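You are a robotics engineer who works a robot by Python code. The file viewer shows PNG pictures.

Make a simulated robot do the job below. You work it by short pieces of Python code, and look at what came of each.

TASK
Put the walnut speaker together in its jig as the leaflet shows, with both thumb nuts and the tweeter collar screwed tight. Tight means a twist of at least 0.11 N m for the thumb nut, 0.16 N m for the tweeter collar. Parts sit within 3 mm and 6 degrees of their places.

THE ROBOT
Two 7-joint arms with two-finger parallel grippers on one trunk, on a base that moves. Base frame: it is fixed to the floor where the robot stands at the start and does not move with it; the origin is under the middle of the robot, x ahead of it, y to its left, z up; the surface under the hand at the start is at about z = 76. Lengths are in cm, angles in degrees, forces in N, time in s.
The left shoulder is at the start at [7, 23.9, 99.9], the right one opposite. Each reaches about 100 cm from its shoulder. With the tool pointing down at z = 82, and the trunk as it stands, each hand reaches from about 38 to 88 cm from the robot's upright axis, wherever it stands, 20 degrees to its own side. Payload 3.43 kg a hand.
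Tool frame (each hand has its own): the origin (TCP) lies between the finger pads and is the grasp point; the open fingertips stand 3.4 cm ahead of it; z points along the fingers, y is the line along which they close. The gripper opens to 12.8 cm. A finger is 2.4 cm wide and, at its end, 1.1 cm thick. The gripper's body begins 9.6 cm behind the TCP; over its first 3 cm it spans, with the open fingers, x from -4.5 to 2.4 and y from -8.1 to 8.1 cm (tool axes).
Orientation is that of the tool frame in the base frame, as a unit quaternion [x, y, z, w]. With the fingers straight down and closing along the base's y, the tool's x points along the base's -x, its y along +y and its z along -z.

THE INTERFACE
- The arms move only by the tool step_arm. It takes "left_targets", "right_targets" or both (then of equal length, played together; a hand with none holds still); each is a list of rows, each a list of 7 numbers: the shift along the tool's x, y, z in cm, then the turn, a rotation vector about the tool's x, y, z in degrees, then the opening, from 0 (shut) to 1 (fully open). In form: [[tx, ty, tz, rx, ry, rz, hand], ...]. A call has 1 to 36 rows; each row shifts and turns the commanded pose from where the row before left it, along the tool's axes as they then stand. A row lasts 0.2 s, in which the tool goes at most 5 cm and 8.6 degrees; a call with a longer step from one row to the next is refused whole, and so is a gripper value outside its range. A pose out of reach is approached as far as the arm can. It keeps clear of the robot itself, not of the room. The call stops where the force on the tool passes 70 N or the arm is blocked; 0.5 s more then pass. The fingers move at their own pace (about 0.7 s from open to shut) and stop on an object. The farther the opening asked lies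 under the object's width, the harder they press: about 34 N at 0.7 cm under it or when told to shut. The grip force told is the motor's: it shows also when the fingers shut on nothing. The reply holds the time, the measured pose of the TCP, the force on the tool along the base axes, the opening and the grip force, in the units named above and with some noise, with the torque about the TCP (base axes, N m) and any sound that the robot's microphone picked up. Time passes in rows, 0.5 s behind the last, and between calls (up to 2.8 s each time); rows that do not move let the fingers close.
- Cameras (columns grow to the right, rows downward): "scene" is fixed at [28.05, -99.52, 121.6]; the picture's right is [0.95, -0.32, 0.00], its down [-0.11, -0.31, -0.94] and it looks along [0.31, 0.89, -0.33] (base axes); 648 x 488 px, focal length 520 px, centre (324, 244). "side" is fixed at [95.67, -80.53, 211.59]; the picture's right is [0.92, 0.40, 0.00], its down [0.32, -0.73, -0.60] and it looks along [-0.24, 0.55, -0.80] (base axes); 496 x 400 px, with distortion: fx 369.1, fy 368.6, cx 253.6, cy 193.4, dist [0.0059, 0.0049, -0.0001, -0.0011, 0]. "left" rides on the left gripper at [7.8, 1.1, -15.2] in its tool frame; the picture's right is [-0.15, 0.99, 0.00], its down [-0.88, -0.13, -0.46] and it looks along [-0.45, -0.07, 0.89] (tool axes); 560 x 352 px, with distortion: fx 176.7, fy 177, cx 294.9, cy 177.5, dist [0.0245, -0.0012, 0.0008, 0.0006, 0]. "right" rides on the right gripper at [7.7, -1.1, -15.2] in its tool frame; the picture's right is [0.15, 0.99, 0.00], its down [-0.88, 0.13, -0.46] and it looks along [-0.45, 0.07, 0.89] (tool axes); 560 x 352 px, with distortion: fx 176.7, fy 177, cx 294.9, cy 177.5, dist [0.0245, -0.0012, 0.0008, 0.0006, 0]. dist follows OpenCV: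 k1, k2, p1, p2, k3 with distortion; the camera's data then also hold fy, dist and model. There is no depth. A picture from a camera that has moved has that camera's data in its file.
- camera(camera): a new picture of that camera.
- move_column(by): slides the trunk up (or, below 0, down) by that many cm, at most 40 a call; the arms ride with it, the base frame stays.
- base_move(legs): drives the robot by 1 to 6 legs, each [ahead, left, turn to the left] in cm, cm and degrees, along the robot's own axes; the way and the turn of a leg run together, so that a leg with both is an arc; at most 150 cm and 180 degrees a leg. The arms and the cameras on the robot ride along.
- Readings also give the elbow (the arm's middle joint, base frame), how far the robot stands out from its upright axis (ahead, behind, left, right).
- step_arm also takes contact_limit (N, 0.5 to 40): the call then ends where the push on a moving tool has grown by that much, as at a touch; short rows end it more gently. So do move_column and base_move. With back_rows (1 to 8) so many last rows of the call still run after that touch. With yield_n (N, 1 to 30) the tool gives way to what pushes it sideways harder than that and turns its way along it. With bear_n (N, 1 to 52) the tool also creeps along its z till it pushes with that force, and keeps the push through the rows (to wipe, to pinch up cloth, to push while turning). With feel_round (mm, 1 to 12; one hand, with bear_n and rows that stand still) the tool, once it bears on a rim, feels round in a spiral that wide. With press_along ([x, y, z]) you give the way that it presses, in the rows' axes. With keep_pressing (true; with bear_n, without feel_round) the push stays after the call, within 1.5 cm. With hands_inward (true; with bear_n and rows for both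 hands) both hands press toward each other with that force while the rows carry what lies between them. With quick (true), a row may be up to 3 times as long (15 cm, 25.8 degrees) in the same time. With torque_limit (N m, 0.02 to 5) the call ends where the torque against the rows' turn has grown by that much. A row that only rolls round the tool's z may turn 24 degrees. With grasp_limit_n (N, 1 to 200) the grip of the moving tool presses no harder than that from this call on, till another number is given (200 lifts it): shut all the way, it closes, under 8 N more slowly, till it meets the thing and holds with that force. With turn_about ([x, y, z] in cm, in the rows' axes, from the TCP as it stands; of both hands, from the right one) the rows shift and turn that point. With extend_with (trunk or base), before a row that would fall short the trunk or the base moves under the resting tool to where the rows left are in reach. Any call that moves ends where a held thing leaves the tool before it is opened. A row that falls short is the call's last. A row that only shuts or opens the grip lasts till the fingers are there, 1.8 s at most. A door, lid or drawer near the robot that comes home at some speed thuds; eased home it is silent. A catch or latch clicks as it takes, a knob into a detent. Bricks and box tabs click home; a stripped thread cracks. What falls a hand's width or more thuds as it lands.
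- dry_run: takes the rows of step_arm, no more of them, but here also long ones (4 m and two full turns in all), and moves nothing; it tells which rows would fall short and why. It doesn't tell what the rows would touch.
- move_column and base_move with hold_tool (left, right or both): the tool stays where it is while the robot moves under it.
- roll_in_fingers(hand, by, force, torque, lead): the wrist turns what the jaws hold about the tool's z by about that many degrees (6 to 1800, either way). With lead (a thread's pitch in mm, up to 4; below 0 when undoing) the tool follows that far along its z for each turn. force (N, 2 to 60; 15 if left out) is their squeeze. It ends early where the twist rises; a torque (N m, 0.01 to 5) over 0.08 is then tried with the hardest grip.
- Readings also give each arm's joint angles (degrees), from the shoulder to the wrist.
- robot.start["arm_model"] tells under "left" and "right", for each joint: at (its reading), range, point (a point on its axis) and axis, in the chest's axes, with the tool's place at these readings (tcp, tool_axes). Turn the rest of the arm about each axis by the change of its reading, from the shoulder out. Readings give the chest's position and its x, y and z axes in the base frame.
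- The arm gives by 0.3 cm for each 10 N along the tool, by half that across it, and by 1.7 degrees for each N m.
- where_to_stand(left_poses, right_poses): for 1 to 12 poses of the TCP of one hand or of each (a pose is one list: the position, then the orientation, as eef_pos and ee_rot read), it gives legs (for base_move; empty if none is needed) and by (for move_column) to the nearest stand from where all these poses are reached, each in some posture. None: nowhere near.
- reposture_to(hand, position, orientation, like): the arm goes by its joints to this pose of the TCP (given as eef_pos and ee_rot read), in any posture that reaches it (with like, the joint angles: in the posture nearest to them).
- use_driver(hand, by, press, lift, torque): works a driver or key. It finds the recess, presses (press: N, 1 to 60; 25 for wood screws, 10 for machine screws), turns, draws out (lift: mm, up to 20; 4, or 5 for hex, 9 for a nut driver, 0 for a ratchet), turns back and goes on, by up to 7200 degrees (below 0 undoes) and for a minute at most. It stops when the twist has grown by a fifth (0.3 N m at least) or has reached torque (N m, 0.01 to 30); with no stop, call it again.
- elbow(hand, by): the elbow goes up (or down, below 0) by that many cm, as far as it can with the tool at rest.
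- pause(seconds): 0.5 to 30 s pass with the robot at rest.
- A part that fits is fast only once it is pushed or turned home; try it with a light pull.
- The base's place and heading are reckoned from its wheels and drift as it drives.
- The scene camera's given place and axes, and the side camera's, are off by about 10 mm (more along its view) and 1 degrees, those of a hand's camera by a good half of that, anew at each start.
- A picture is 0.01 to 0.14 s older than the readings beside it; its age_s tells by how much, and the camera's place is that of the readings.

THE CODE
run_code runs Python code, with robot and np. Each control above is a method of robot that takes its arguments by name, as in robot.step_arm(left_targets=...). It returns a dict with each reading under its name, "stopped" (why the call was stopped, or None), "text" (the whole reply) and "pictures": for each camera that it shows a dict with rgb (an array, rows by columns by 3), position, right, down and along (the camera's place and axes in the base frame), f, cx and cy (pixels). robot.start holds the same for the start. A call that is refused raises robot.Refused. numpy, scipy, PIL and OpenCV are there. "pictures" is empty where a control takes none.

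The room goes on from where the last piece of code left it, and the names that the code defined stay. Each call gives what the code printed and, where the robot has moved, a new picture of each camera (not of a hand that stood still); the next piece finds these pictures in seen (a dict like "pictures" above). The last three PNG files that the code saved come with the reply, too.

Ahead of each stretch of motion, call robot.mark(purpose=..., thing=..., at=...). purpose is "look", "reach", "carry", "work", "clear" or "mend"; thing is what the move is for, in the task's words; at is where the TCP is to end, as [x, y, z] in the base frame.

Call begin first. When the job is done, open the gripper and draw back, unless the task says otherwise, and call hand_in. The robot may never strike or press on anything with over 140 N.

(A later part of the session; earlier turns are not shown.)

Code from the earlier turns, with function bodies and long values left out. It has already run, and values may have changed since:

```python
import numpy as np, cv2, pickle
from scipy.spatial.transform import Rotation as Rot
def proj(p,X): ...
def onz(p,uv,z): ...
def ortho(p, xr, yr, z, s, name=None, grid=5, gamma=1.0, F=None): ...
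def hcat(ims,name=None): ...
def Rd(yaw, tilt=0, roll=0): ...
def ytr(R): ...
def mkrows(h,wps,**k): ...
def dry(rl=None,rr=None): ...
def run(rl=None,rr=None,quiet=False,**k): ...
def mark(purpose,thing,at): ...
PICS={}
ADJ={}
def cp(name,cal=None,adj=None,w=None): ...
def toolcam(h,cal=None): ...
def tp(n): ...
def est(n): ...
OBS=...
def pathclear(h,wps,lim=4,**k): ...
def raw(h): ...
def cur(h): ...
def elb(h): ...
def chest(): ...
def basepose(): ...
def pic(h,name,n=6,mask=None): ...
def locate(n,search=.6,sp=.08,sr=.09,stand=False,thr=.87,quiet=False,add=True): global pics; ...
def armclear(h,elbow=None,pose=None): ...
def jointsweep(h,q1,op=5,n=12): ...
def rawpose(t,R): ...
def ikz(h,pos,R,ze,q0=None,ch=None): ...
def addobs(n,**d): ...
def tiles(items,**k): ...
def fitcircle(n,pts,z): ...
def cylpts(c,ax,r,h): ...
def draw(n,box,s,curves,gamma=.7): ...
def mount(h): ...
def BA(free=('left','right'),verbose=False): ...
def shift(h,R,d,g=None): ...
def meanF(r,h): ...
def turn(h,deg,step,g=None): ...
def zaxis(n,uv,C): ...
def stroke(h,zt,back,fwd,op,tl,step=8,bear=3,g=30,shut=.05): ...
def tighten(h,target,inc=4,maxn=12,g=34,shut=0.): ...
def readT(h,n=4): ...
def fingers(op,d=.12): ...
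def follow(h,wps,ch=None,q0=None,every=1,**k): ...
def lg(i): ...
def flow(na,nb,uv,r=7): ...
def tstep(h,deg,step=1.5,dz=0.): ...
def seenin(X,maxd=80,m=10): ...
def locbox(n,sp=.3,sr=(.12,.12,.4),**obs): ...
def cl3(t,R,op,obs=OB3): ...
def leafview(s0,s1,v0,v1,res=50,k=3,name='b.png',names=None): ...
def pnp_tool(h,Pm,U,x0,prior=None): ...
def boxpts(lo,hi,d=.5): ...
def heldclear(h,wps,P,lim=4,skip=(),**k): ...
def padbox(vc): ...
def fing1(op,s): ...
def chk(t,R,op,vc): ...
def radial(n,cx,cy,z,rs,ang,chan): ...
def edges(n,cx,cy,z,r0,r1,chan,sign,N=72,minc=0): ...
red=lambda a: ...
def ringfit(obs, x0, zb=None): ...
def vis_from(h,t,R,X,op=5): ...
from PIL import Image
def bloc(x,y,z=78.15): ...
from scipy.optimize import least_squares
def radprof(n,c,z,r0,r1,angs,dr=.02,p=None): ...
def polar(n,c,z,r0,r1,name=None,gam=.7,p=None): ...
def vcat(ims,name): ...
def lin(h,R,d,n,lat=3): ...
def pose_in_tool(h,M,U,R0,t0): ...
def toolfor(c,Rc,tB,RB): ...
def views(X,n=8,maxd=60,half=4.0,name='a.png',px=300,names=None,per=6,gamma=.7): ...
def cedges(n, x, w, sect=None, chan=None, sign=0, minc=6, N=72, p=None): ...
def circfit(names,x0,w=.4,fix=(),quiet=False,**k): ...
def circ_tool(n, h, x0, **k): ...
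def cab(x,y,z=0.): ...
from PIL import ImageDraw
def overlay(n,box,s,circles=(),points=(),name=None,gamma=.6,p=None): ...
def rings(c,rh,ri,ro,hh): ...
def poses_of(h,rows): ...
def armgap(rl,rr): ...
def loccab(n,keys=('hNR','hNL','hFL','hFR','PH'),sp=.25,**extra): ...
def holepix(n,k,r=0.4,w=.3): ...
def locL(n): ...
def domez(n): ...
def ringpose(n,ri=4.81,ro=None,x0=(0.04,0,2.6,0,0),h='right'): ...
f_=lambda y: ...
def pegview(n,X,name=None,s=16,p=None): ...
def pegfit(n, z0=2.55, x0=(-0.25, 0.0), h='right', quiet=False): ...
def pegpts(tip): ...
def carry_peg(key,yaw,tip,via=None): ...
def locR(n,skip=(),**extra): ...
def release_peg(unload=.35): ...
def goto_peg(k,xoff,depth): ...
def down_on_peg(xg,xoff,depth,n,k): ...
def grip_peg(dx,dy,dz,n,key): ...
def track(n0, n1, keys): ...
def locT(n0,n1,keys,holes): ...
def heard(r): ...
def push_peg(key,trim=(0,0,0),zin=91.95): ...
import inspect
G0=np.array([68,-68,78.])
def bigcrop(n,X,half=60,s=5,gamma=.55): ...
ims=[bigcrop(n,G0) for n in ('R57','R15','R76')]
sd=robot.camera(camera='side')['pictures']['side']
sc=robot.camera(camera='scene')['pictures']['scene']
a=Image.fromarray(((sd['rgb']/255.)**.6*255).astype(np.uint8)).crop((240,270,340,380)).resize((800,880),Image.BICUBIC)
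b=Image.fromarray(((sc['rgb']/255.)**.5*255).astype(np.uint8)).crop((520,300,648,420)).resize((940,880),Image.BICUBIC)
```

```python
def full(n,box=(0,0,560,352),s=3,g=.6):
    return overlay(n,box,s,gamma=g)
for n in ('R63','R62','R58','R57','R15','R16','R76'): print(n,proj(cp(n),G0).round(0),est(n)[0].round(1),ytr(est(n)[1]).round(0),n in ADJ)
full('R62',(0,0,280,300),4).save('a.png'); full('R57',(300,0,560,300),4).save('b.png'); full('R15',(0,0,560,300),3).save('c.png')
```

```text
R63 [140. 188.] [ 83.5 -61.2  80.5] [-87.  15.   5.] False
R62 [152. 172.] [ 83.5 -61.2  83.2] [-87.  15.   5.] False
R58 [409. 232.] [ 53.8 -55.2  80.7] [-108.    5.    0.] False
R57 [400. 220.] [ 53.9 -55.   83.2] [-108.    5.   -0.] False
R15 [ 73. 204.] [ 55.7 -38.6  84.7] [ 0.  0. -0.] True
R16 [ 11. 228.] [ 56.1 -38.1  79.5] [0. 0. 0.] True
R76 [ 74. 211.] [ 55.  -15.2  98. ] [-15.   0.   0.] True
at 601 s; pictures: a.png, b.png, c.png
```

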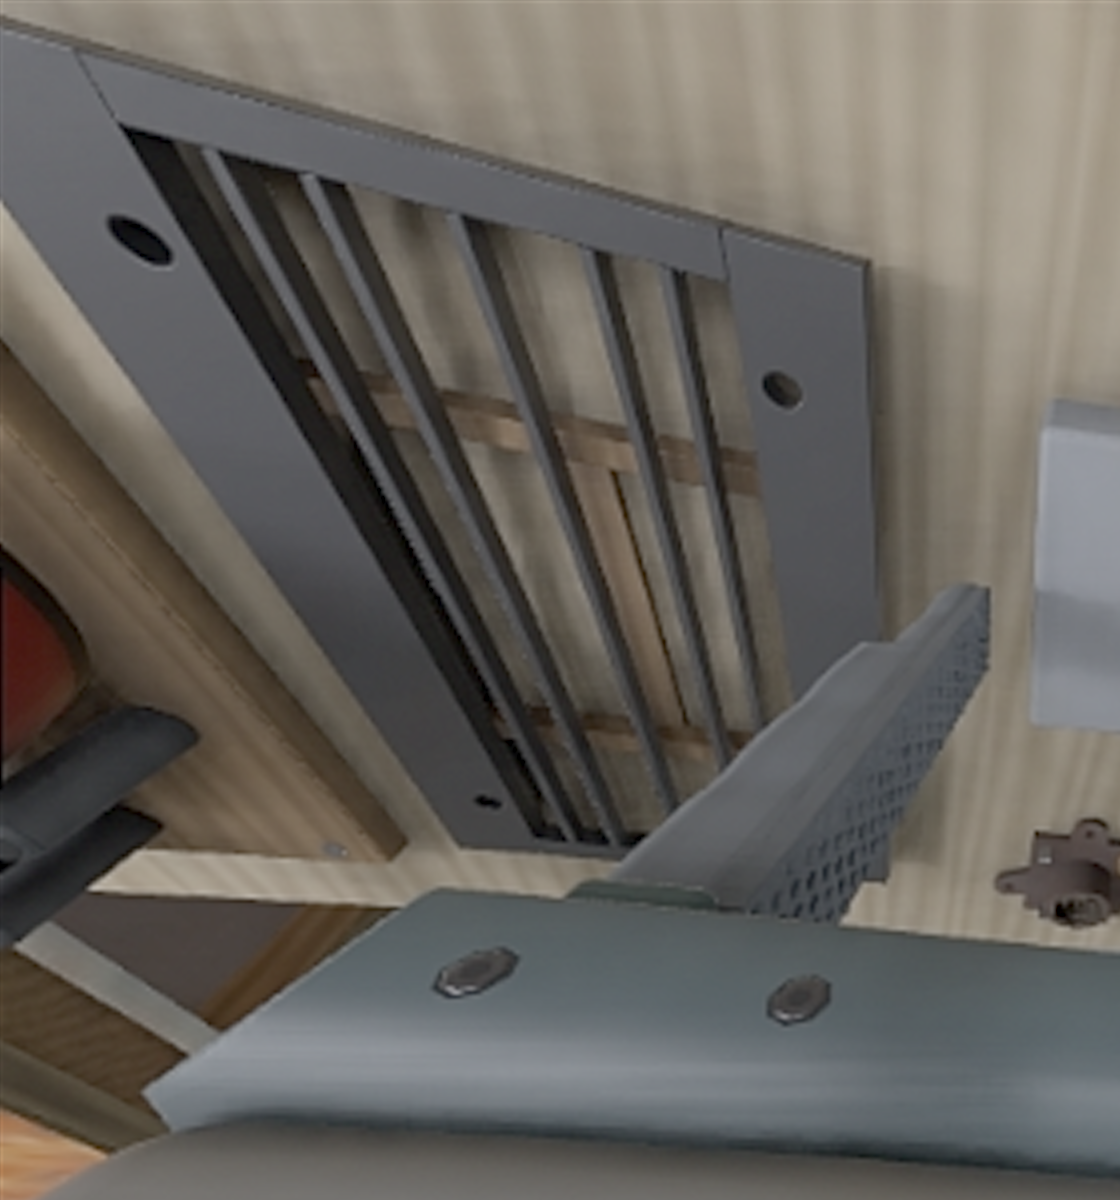

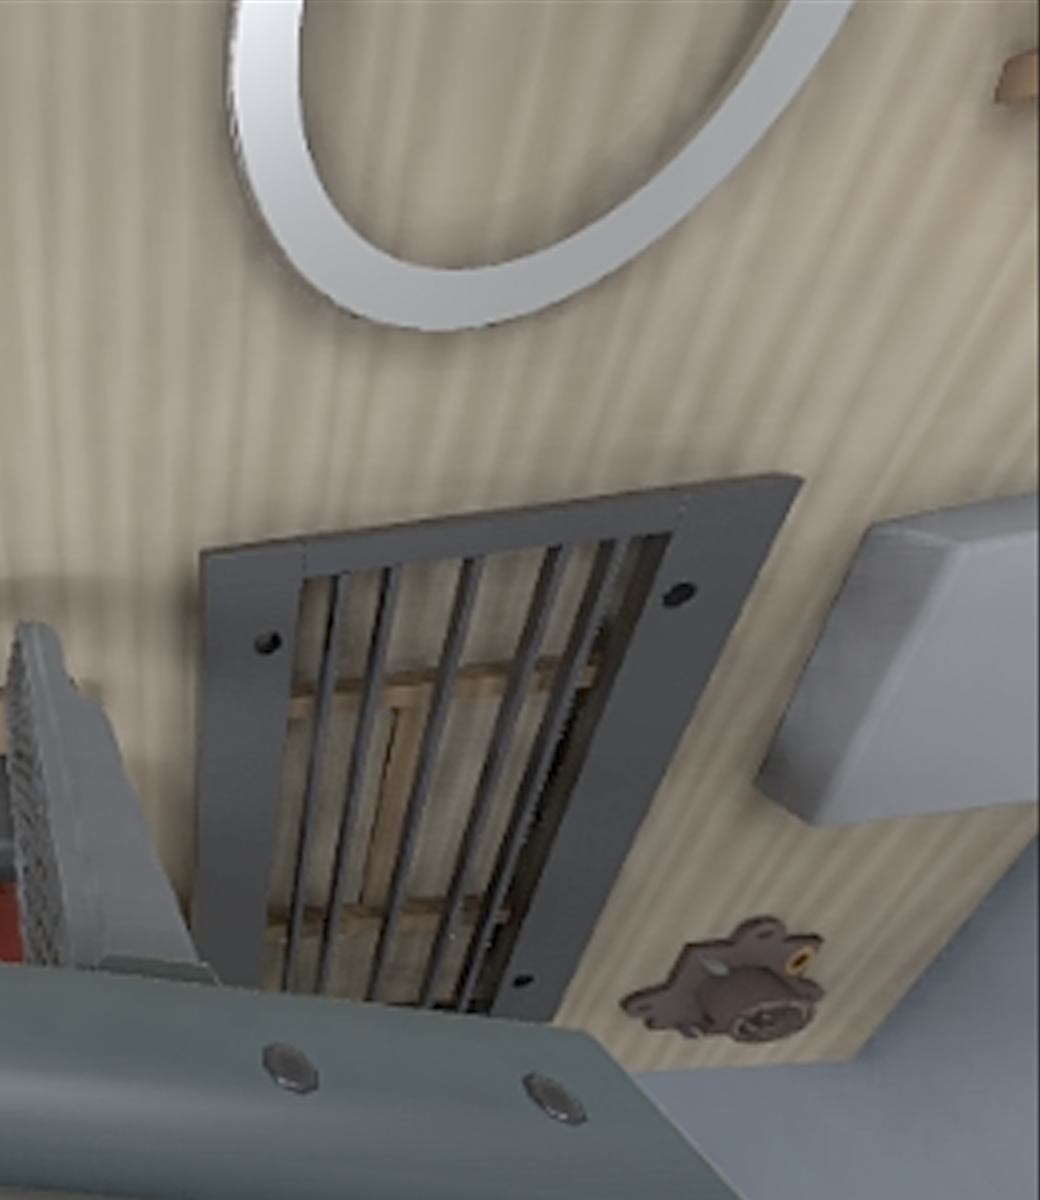

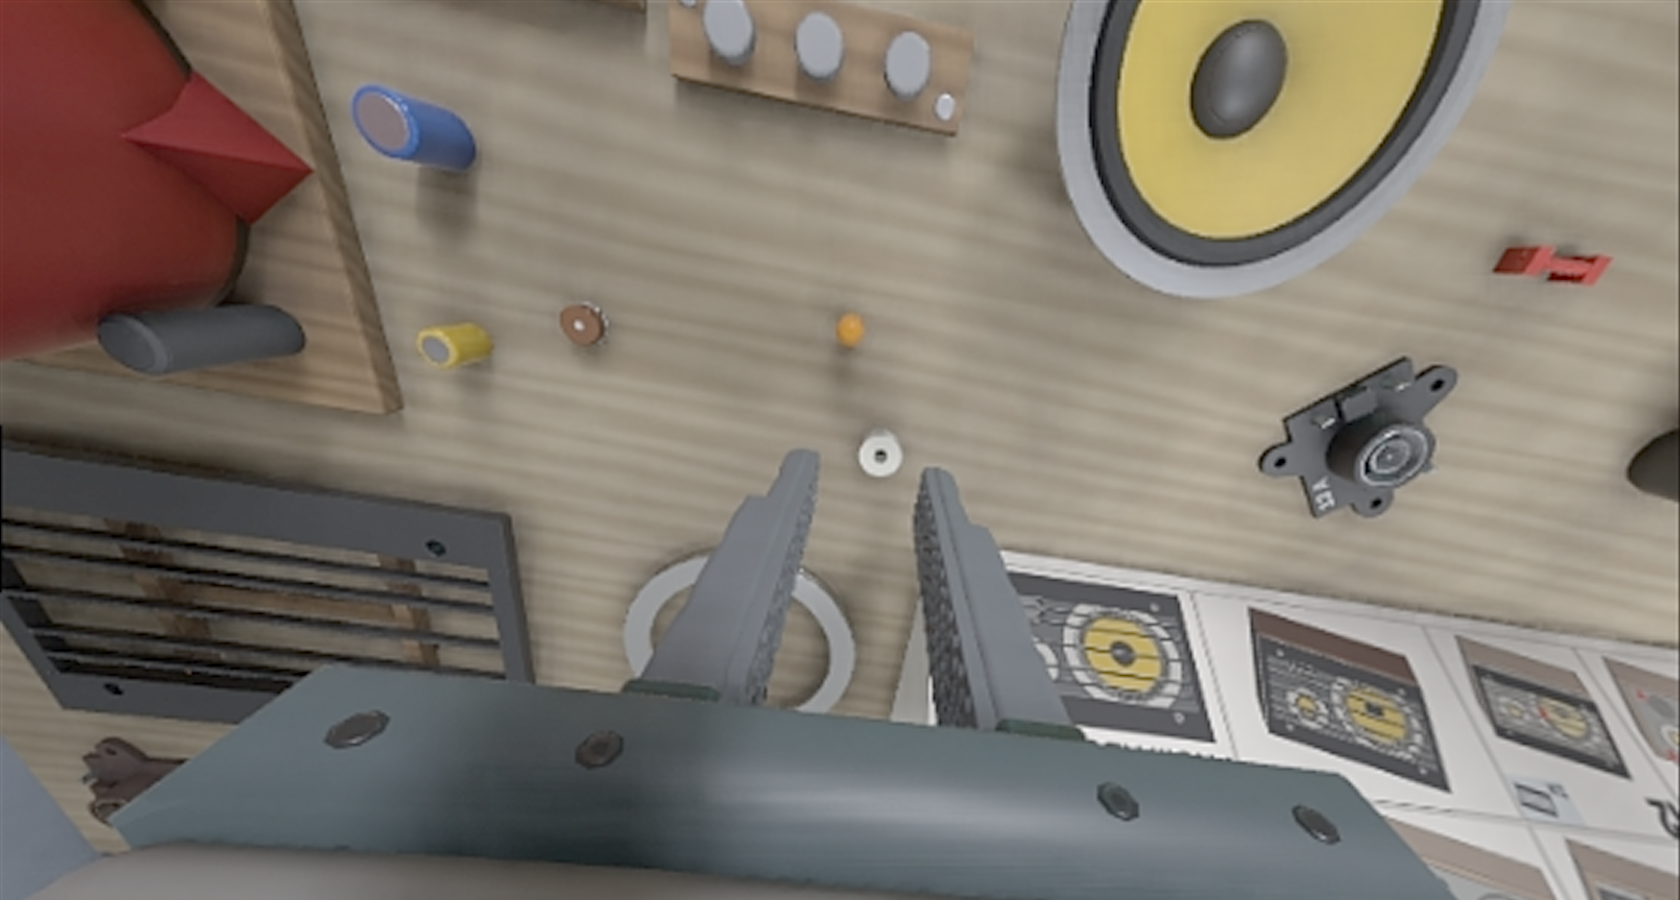

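```python
GO={'R62':{'hNL':(35,60),'hFL':(195.5,97),'hNR':(121.75,200.25),'oFL':(216.5,66.5),'oNR':(115.5,211.75),'iNL':(29.5,30.75),'iFL':(181.5,70.25),'iNR':(133.25,208.75),
 's0':(52.75,38),'s1':(77.5,44.25),'s2':(114.25,54.25),'s3':(147.5,62.5),'s4':(167.5,67)},
 'R57':{'hNL':(366.75,160.5),'hFL':(469.75,148.75),'hFR':(430.75,245.25),'oNL':(350.25,138.75),'oFL':(501,120.5),'iNL':(375.5,145),'iFL':(468,133),
 's0':(385.75,143.75),'s1':(398.5,142.25),'s2':(419,139.75),'s3':(441.75,136.5),'s4':(455.5,135)},
 'R15':{'hNL':(145,182.7),'hFR':(38,229.7),'oNL':(168,172),'oFR':(21.3,236),'iNL':(162.5,190)}}
def tri_(obs):
    f=lambda X:np.concatenate([proj(cp(n),X)-np.array(uv) for n,uv in obs.items()])
    s=least_squares(f,G0); return s.x,s.fun
for k in sorted(set(sum([list(v) for v in GO.values()],[]))):
    obs={n:v[k] for n,v in GO.items() if k in v}
    if len(obs)>1:
        X,fu=tri_(obs); print(k,X.round(2),fu.round(1))
for z in (77.9,78.2):
  for n in GO:
    print(z,n,{k:onz(cp(n),np.array(uv,float),z)[:2].round(2).tolist() for k,uv in GO[n].items()})
```

```text
hFL [ 74.19 -57.73  77.81] [-0.1  0.4 -0.  -0.6]
hFR [ 72.99 -73.63  78.65] [ 0. -0. -0. -0.]
hNL [ 62.99 -57.48  77.83] [-0.3  0.6  0.6  0.2  0.9 -0.6]
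iFL [ 73.4  -55.74  77.8 ] [-0.2  0.5 -0.  -0.8]
iNL [ 63.85 -55.5   77.83] [-0.2  0.5  0.5 -0.8  0.  -0.7]
oFL [ 76.19 -54.86  77.75] [-0.3  0.9 -0.1 -1.2]
oNL [ 61.01 -54.4   77.72] [ 0.1 -0.1 -0.1 -0.1]
s0 [ 64.98 -55.62  77.72] [-0.1  0.3 -0.  -0.4]
s1 [ 66.37 -55.66  77.69] [-0.1  0.4 -0.  -0.6]
s2 [ 68.59 -55.76  77.64] [-0.1  0.4 -0.  -0.6]
s3 [ 70.88 -55.76  77.71] [-0.1  0.3 -0.  -0.5]
s4 [ 72.28 -55.79  77.67] [-0.2  0.7 -0.  -1. ]
77.9 R62 {'hNL': [63.1, -57.4], 'hFL': [74.25, -57.66], 'hNR': [62.67, -74.21], 'oFL': [76.27, -54.75], 'oNR': [60.89, -77.11], 'iNL': [63.95, -55.45], 'iFL': [73.46, -55.66], 'iNR': [63.45, -76.03], 's0': [65.16, -55.55], 's1': [66.57, -55.57], 's2': [68.79, -55.65], 's3': [71.0, -55.68], 's4': [72.43, -55.66]}
77.9 R57 {'hNL': [62.9, -57.41], 'hFL': [74.13, -57.76], 'hFR': [73.66, -74.71], 'oNL': [60.96, -54.34], 'oFL': [76.09, -54.93], 'iNL': [63.78, -55.56], 'iFL': [73.34, -55.78], 's0': [64.9, -55.59], 's1': [66.28, -55.64], 's2': [68.44, -55.71], 's3': [70.76, -55.73], 's4': [72.13, -55.8]}
77.9 R15 {'hNL': [63.05, -57.56], 'hFR': [73.88, -74.86], 'oNL': [60.92, -54.26], 'oFR': [75.55, -77.8], 'iNL': [63.92, -55.47]}
78.2 R62 {'hNL': [63.41, -57.28], 'hFL': [74.36, -57.53], 'hNR': [62.98, -73.81], 'oFL': [76.35, -54.67], 'oNR': [61.24, -76.65], 'iNL': [64.25, -55.36], 'iFL': [73.59, -55.57], 'iNR': [63.75, -75.59], 's0': [65.43, -55.46], 's1': [66.81, -55.48], 's2': [69.0, -55.56], 's3': [71.17, -55.59], 's4': [72.57, -55.57]}
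78.2 R57 {'hNL': [62.79, -57.24], 'hFL': [73.86, -57.58], 'hFR': [73.39, -74.28], 'oNL': [60.88, -54.22], 'oFL': [75.78, -54.8], 'iNL': [63.66, -55.42], 'iFL': [73.07, -55.64], 's0': [64.77, -55.45], 's1': [66.12, -55.5], 's2': [68.25, -55.57], 's3': [70.53, -55.59], 's4': [71.89, -55.65]}
78.2 R15 {'hNL': [62.84, -57.3], 'hFR': [73.52, -74.37], 'oNL': [60.74, -54.05], 'oFR': [75.17, -77.26], 'iNL': [63.7, -55.24]}
at 601 s; pictures: none, as the robot has not moved
```

```python
GC=np.array([68.40,-66.08,77.8]); GY=-1.3
def gl(x_,y_,z_=0,c=None,yaw=None):
    c=GC if c is None else c; yaw=GY if yaw is None else yaw
    return c+Rot.from_euler('z',yaw,degrees=True).apply([x_,y_,z_])
def drawlines(n,box,s,lines,name=None,gamma=.55,p=None,cols=None):
    p=p or cp(n); im=overlay(n,box,s,gamma=gamma,p=p); d=ImageDraw.Draw(im)
    cl=[(255,0,255),(0,255,255),(255,255,0),(0,255,0),(255,80,0),(255,255,255)]
    for i,L in enumerate(lines):
        a,b=np.array(L[0]),np.array(L[1]); col=cl[(L[2] if len(L)>2 else i)%6]
        uv=proj(p,a+(b-a)*np.linspace(0,1,max(4,int(np.linalg.norm(b-a)*3)))[:,None])
        for q in uv:
            if np.isfinite(q).all(): X_,Y_=(q[0]-box[0])*s,(q[1]-box[1])*s; d.ellipse([X_-1,Y_-1,X_+1,Y_+1],fill=col)
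    if name: im.save(name)
    return im
L=[]
for sx in (-4.78,):
    L+=[(gl(sx,-10.3,0),gl(sx,10.3,0),0),(gl(sx,-10.3,-.8),gl(sx,10.3,-.8),1)]
for sx in (-2.25,0,2.25):
    L+=[(gl(sx-.15,-10.3,0),gl(sx-.15,10.3,0),0),(gl(sx+.15,-10.3,0),gl(sx+.15,10.3,0),0),(gl(sx+.15,-10.3,-.8),gl(sx+.15,10.3,-.8),1)]
L+=[(gl(7.5,-11.5,0),gl(7.5,11.5,0),0),(gl(7.5,-11.5,-.8),gl(7.5,11.5,-.8),1),(gl(-7.5,11.5,0),gl(7.5,11.5,0),0),(gl(-7.5,11.5,-.8),gl(7.5,11.5,-.8),1)]
drawlines('R62',(20,10,230,150),8,L,'a.png')
overlay('R63',(0,20,230,170),7,name='b.png',gamma=.5)
```

```text
at 601 s; pictures: a.png, b.png
```

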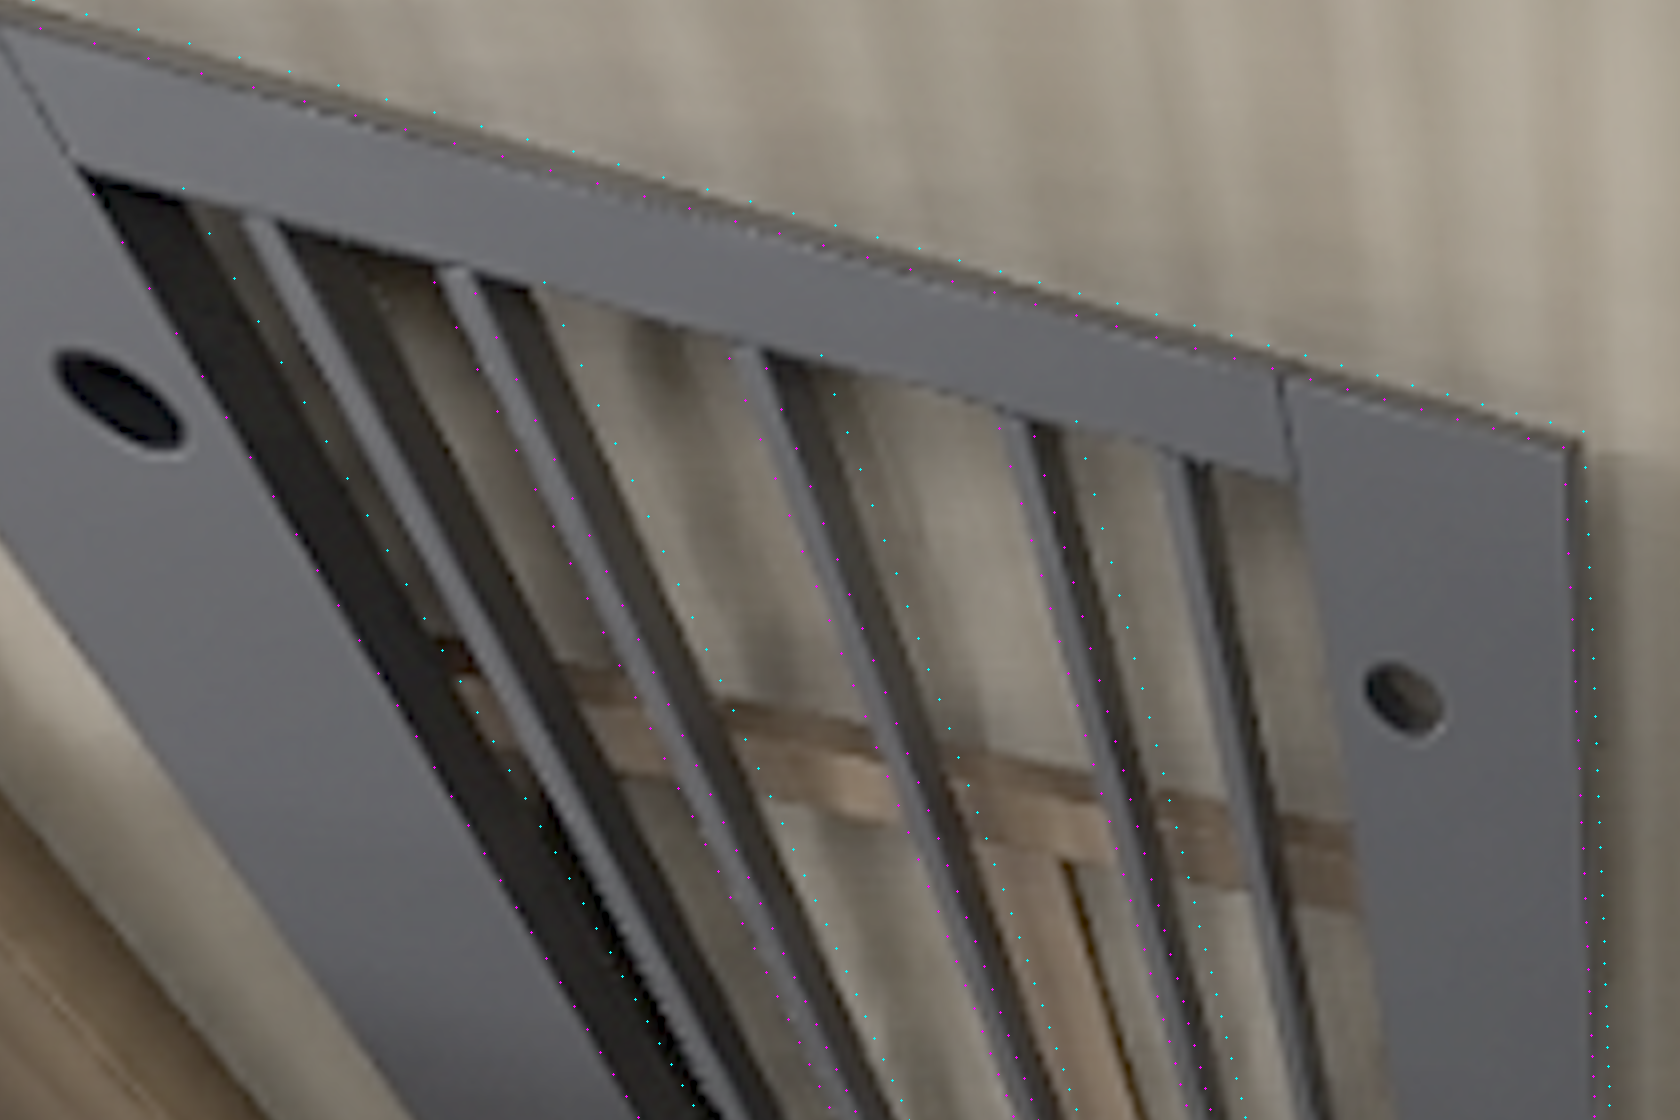

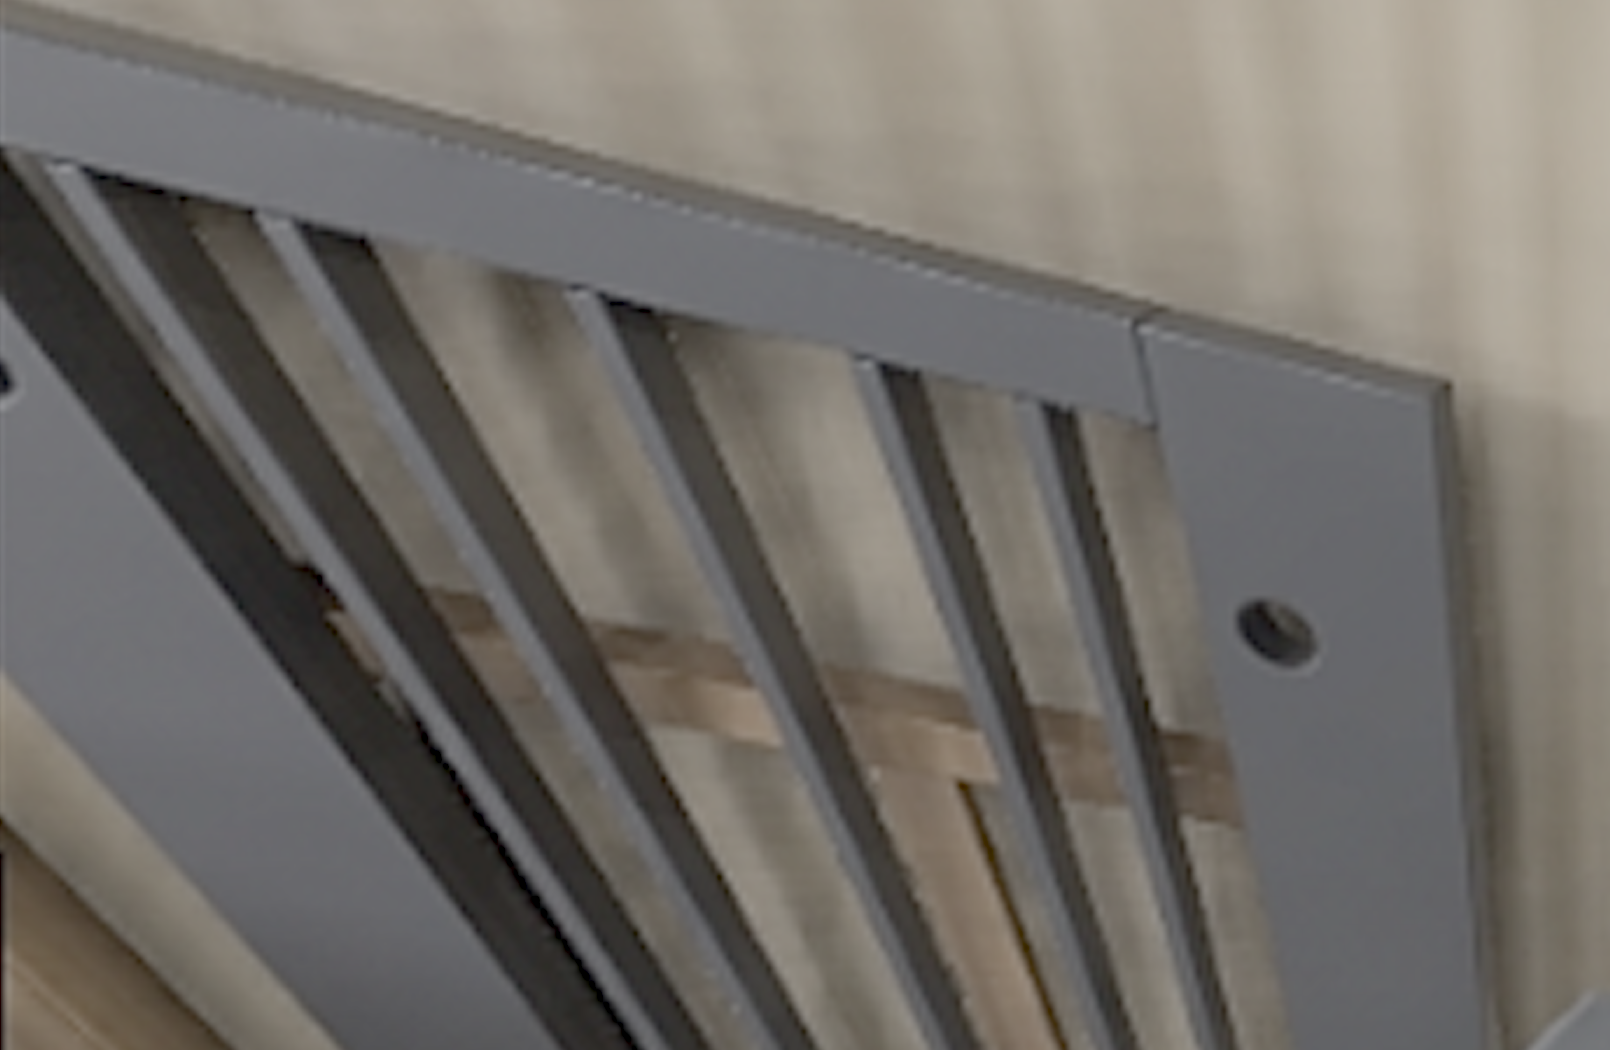

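```python
a=overlay('R137',(420,60,560,300),5,gamma=.8); b=overlay('R76',(230,0,560,260),4,gamma=.8)
a.save('a.png'); b.save('b.png')
Rg=Rd(-90+GY); PG=GC+[0,0,3.4-0.95]
t,R=cur('right')
wr=[(t+[0,0,2.0],R,None),(np.array([46,-12,101.]),Rg,None),(np.array([58,-46,103.]),Rg,None),(PG+[0,0,17],Rg,1.3/12.8),(PG+[0,0,2.6],Rg,1.3/12.8)]
rad=[1.5,8,8,6]
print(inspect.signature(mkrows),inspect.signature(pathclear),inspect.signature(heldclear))
print(pathclear('right',wr,rad=rad)); rr=mkrows('right',wr,rad=rad,v=4.6,acc=3); print(len(rr)); dry(None,rr)
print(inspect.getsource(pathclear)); print(list(OBS))
```

```text
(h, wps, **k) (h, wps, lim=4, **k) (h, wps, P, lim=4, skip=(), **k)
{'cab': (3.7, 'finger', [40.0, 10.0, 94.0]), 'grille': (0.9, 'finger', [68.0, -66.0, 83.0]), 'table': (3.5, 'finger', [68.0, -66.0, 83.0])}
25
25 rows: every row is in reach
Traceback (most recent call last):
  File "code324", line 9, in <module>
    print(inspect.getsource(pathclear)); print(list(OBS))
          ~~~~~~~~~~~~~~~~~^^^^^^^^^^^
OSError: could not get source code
at 601 s; pictures: scene, side, a.png, b.png
```

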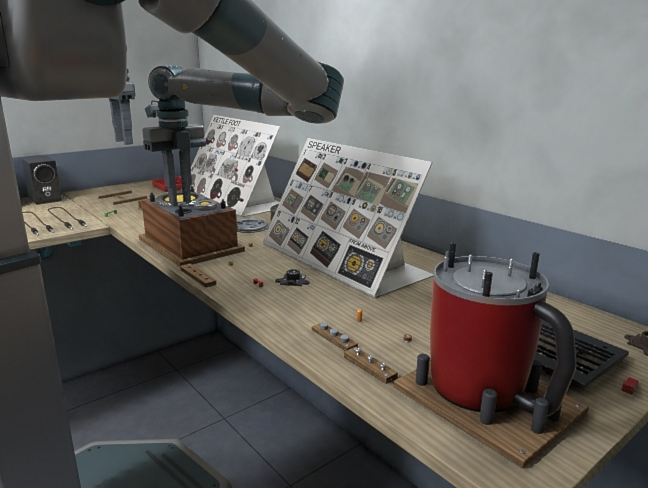

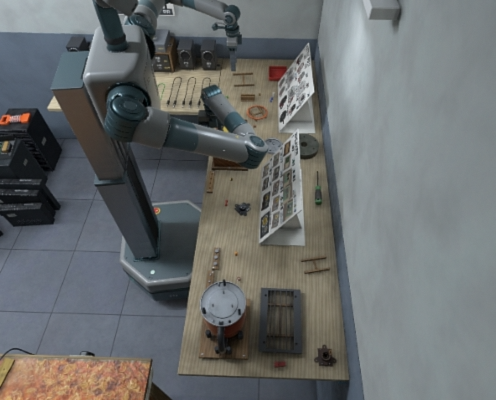

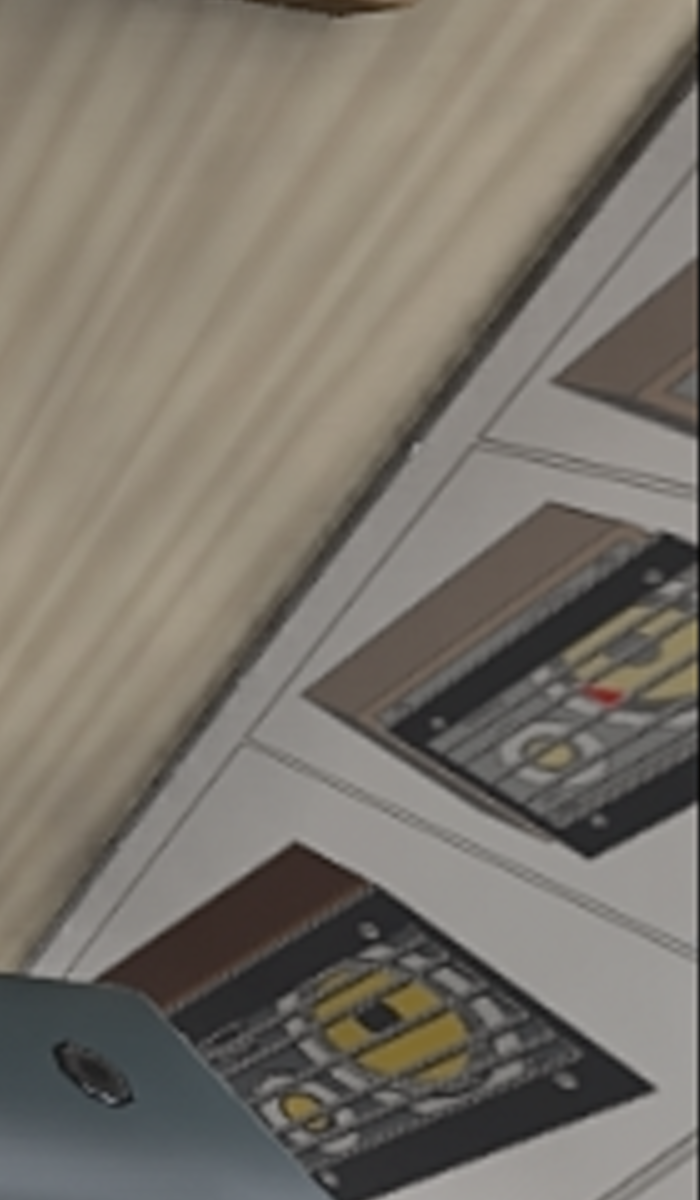

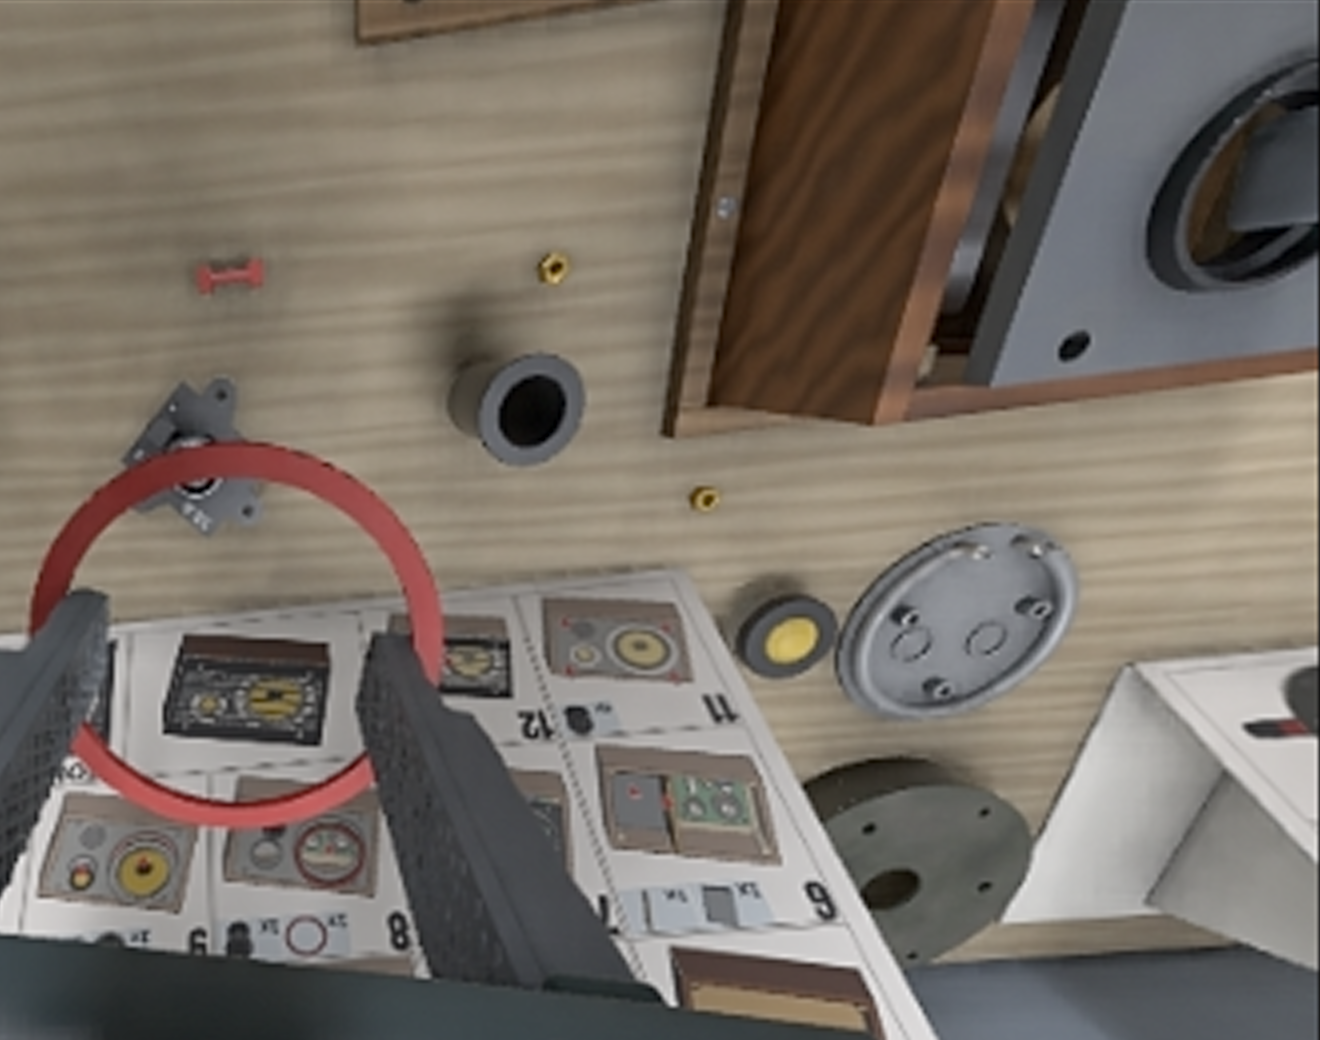

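```python
mark('reach','grille',PG)
r=run(rr=rr)
pic('right','R142'); t,R=est('R142'); print(t,ytr(R))
L=[(gl(sx+d,-10.3,0),gl(sx+d,10.3,0),0) for sx in (-2.25,0,2.25) for d in (-.15,.15)]
drawlines('R142',(150,0,470,260),5,L,'a.png')
```

```text
>> None ["right joints allow a turn about the tool's z of: [260.0, -80.0]"]
right p [ 68.73 -66.03  82.27] ytr [-90.87  -0.54   0.18] open 1.25 gf 0.0 F [ 0.   0.3 -0.1] T [ 0.    0.   -0.01] q [57.0, 66.3, -93.1, 58.6, -82.6, 54.4, -90.9] elb [ 41. -63. 125.]
[ 68.857 -66.177  82.545] [-90.815  -0.362   0.207]
at 607 s; pictures: scene, right, side, a.png
```

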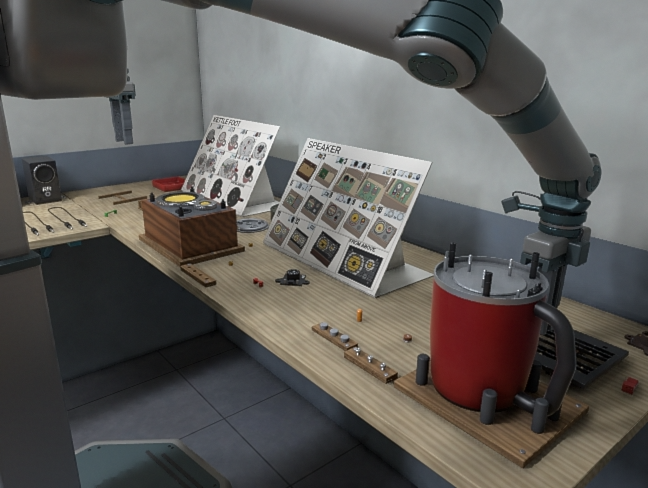

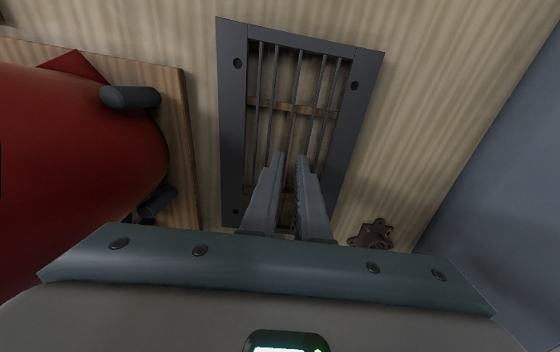

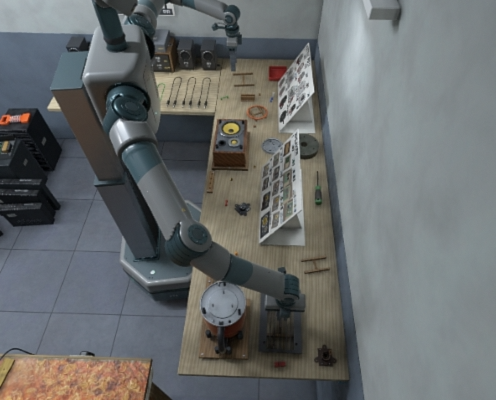

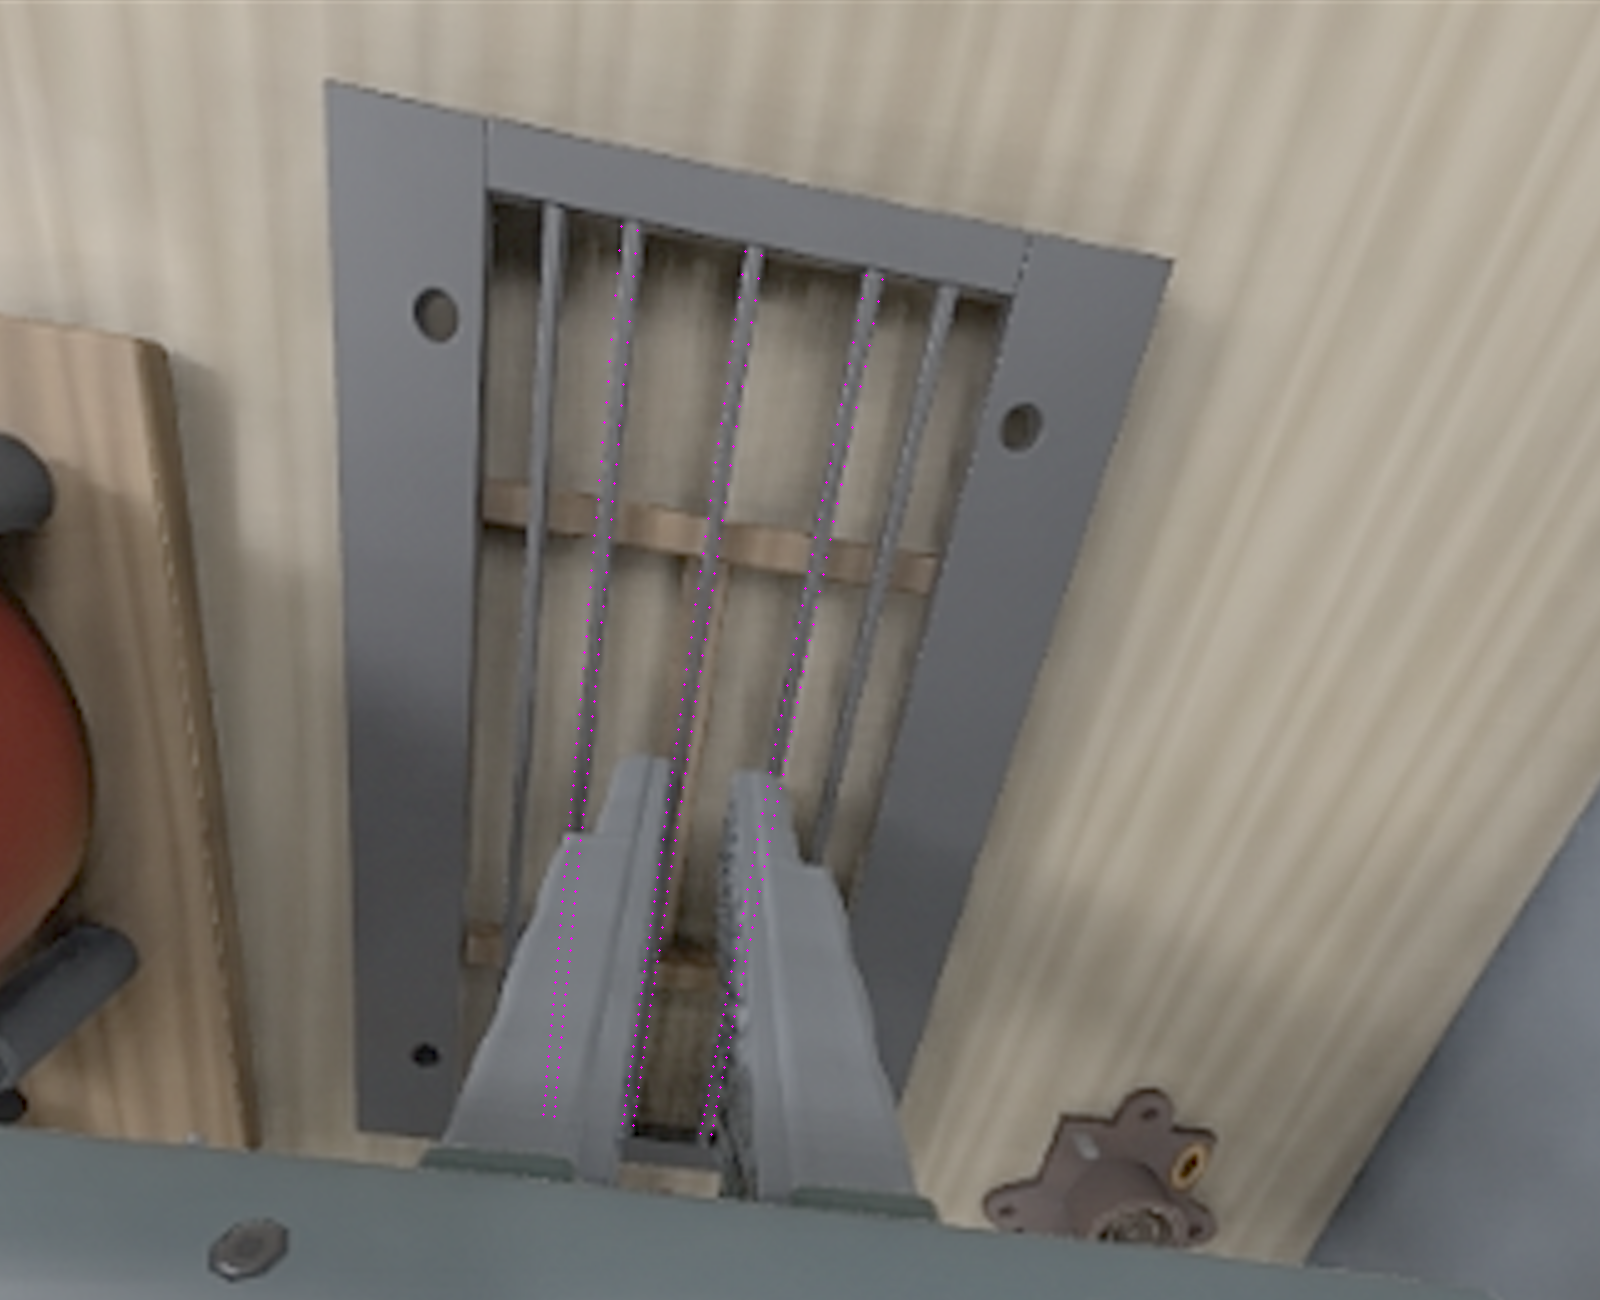

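```python
from scipy.ndimage import map_coordinates
def gpx(n):
    p=dict(toolcam('right')); p['rgb']=PICS[n]['rgb']; return p
def gpose(x): # grille local -> tool ; x = t(3), rotvec deg(3); nominal: local x = tool y, local y = tool x, local z = -tool z
    R0=Rot.from_matrix(np.array([[0,1,0],[1,0,0],[0,0,-1.]])); return np.array(x[:3]),Rot.from_rotvec(np.radians(x[3:6]))*R0
def gedges(p,x,dims,w=2.5,feat=None):
    t_,R_=gpose(x); g=p['rgb'].astype(float); lum=g.mean(2); warm=g[...,0]-g[...,2]; out=[]
    W=lambda X:proj(p,t_+R_.apply(X))
    def edge(X,N,img,sign,minc,w=w):
        a=W(X); b=W(X+N*.1); d=(b-a); d/=np.linalg.norm(d)
        if not(2<a[0]<557 and 2<a[1]<349): return None
        s=np.arange(-w,w+.01,.1); v=map_coordinates(img,[a[1]+s*d[1],a[0]+s*d[0]],order=3,mode='nearest'); gr=np.gradient(v,.1)*sign; i=gr.argmax()
        if gr[i]<minc or i in(0,len(s)-1): return None
        k=gr>gr[i]*.5; j0=i; j1=i
        while j0>0 and k[j0-1]: j0-=1
        while j1<len(s)-1 and k[j1+1]: j1+=1
        return a+d*(s[j0:j1+1]*gr[j0:j1+1]).sum()/gr[j0:j1+1].sum()
    hx,hy,hr=dims
    for f in feat:
        if f[0]=='hole':
            for A in np.radians(np.arange(0,360,20)):
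                N=np.array([np.cos(A),np.sin(A),0]); e=edge(np.array([f[1]*5.59,f[2]*8.48,0])+N*hr,N,lum,1,2,w=1.5)
                if e is not None: out.append((f,e))
        if f[0]=='side':
            for y_ in np.arange(f[2],f[3],.5):
                N=np.array([f[1],0,0.]); e=edge(np.array([f[1]*hx,y_,0]),N,lum,1,2)
                if e is not None: out.append((f,e))
        if f[0]=='end':
            for x_ in np.arange(-7,7.1,.5):
                N=np.array([0,f[1],0.]); e=edge(np.array([x_,f[1]*hy,0]),N,lum,1,2)
                if e is not None: out.append((f,e))
    return out
def gres(p,x,dims,E):
    t_,R_=gpose(x); r=[]; Ri=R_.inv(); o=Ri.apply(np.array(p['position'])-t_) if 'position' in p else None
    for f,e in E:
        Q=onz(p,e,1.0); Q2=onz(p,e,5.0); a=Ri.apply(Q-t_); b=Ri.apply(Q2-t_); X=a+(b-a)*(0-a[2])/(b[2]-a[2])
        if f[0]=='hole': r.append(np.hypot(X[0]-f[1]*5.59,X[1]-f[2]*8.48)-dims[2])
        elif f[0]=='side': r.append(X[0]*f[1]-dims[0])
        else: r.append(X[1]*f[1]-dims[1])
    return np.array(r)
def grillefit(n,x0,dims,feat,freed=False,tilt=(0,0),st=.5,zp=None):
    p=gpx(n); x=np.array(x0,float); dims=np.array(dims,float)
    for it in range(3):
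        E=gedges(p,x,dims,feat=feat,w=2.5 if it<2 else 1.6)
        def f(y):
            d=y[6:] if freed else dims
            return np.r_[gres(p,y[:6],d,E)/.03,(y[3:5]-np.array(tilt))/st,([] if zp is None else [(y[2]-zp[0])/zp[1]])]
        s=least_squares(f,np.r_[x,dims] if freed else x,loss='soft_l1'); x=s.x[:6]
        if freed: dims=s.x[6:]
    rs=gres(p,x,dims,E); print(n,'grille in tool',x.round(3),'dims',dims.round(3),len(E),'med',np.median(abs(rs)).round(3),{f:round(float(np.median([r for (g,e),r in zip(E,rs) if g==f])),3) for f in feat if any(g==f for g,e in E)})
    return x,dims,E
def gview(n,x,dims,E=(),box=(190,0,410,250),s=5,name='a.png'):
    p=gpx(n); t_,R_=gpose(x); W=lambda X:t_+R_.apply(X); hx,hy,hr=dims
    L=[(W([-hx,-hy,0]),W([-hx,hy,0]),0),(W([hx,-hy,0]),W([hx,hy,0]),0),(W([-hx,hy,0]),W([hx,hy,0]),0),(W([0,-10,0]),W([0,10,0]),1)]
    im=drawlines(n,box,s,L,p=p); d=ImageDraw.Draw(im)
    for f,e in E: X_,Y_=(e[0]-box[0])*s,(e[1]-box[1])*s; d.ellipse([X_-1,Y_-1,X_+1,Y_+1],fill=(0,255,0))
    im.save(name); return im
t,R=est('R142'); tg=R.inv().apply(GC-t); Rr=R.inv()*Rot.from_euler('z',GY,degrees=True); x0=np.r_[tg,np.degrees((Rr*gpose(np.zeros(6))[1].inv()).as_rotvec())]; print(x0.round(2))
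FE=[('hole',-1,1),('hole',1,1),('hole',-1,-1),('side',-1,-10,11.1),('side',1,-9,11.1),('end',1)]
xG,GD,E=grillefit('R142',x0,(7.5,11.5,.4),FE,freed=True,tilt=x0[3:5],st=.2); gview('R142',xG,GD,E)
```

```text
[ 0.06 -0.48  4.74  0.21 -0.36  0.48]
R142 grille in tool [-0.013 -0.5    4.528  0.006 -0.408  0.684] dims [ 7.461 11.455  0.404] 166 med 0.013 {('hole', -1, 1): 0.014, ('hole', 1, 1): 0.008, ('hole', -1, -1): -0.03, ('side', -1, -10, 11.1): -0.004, ('side', 1, -9, 11.1): 0.007, ('end', 1): -0.0}
at 607 s; pictures: a.png
```

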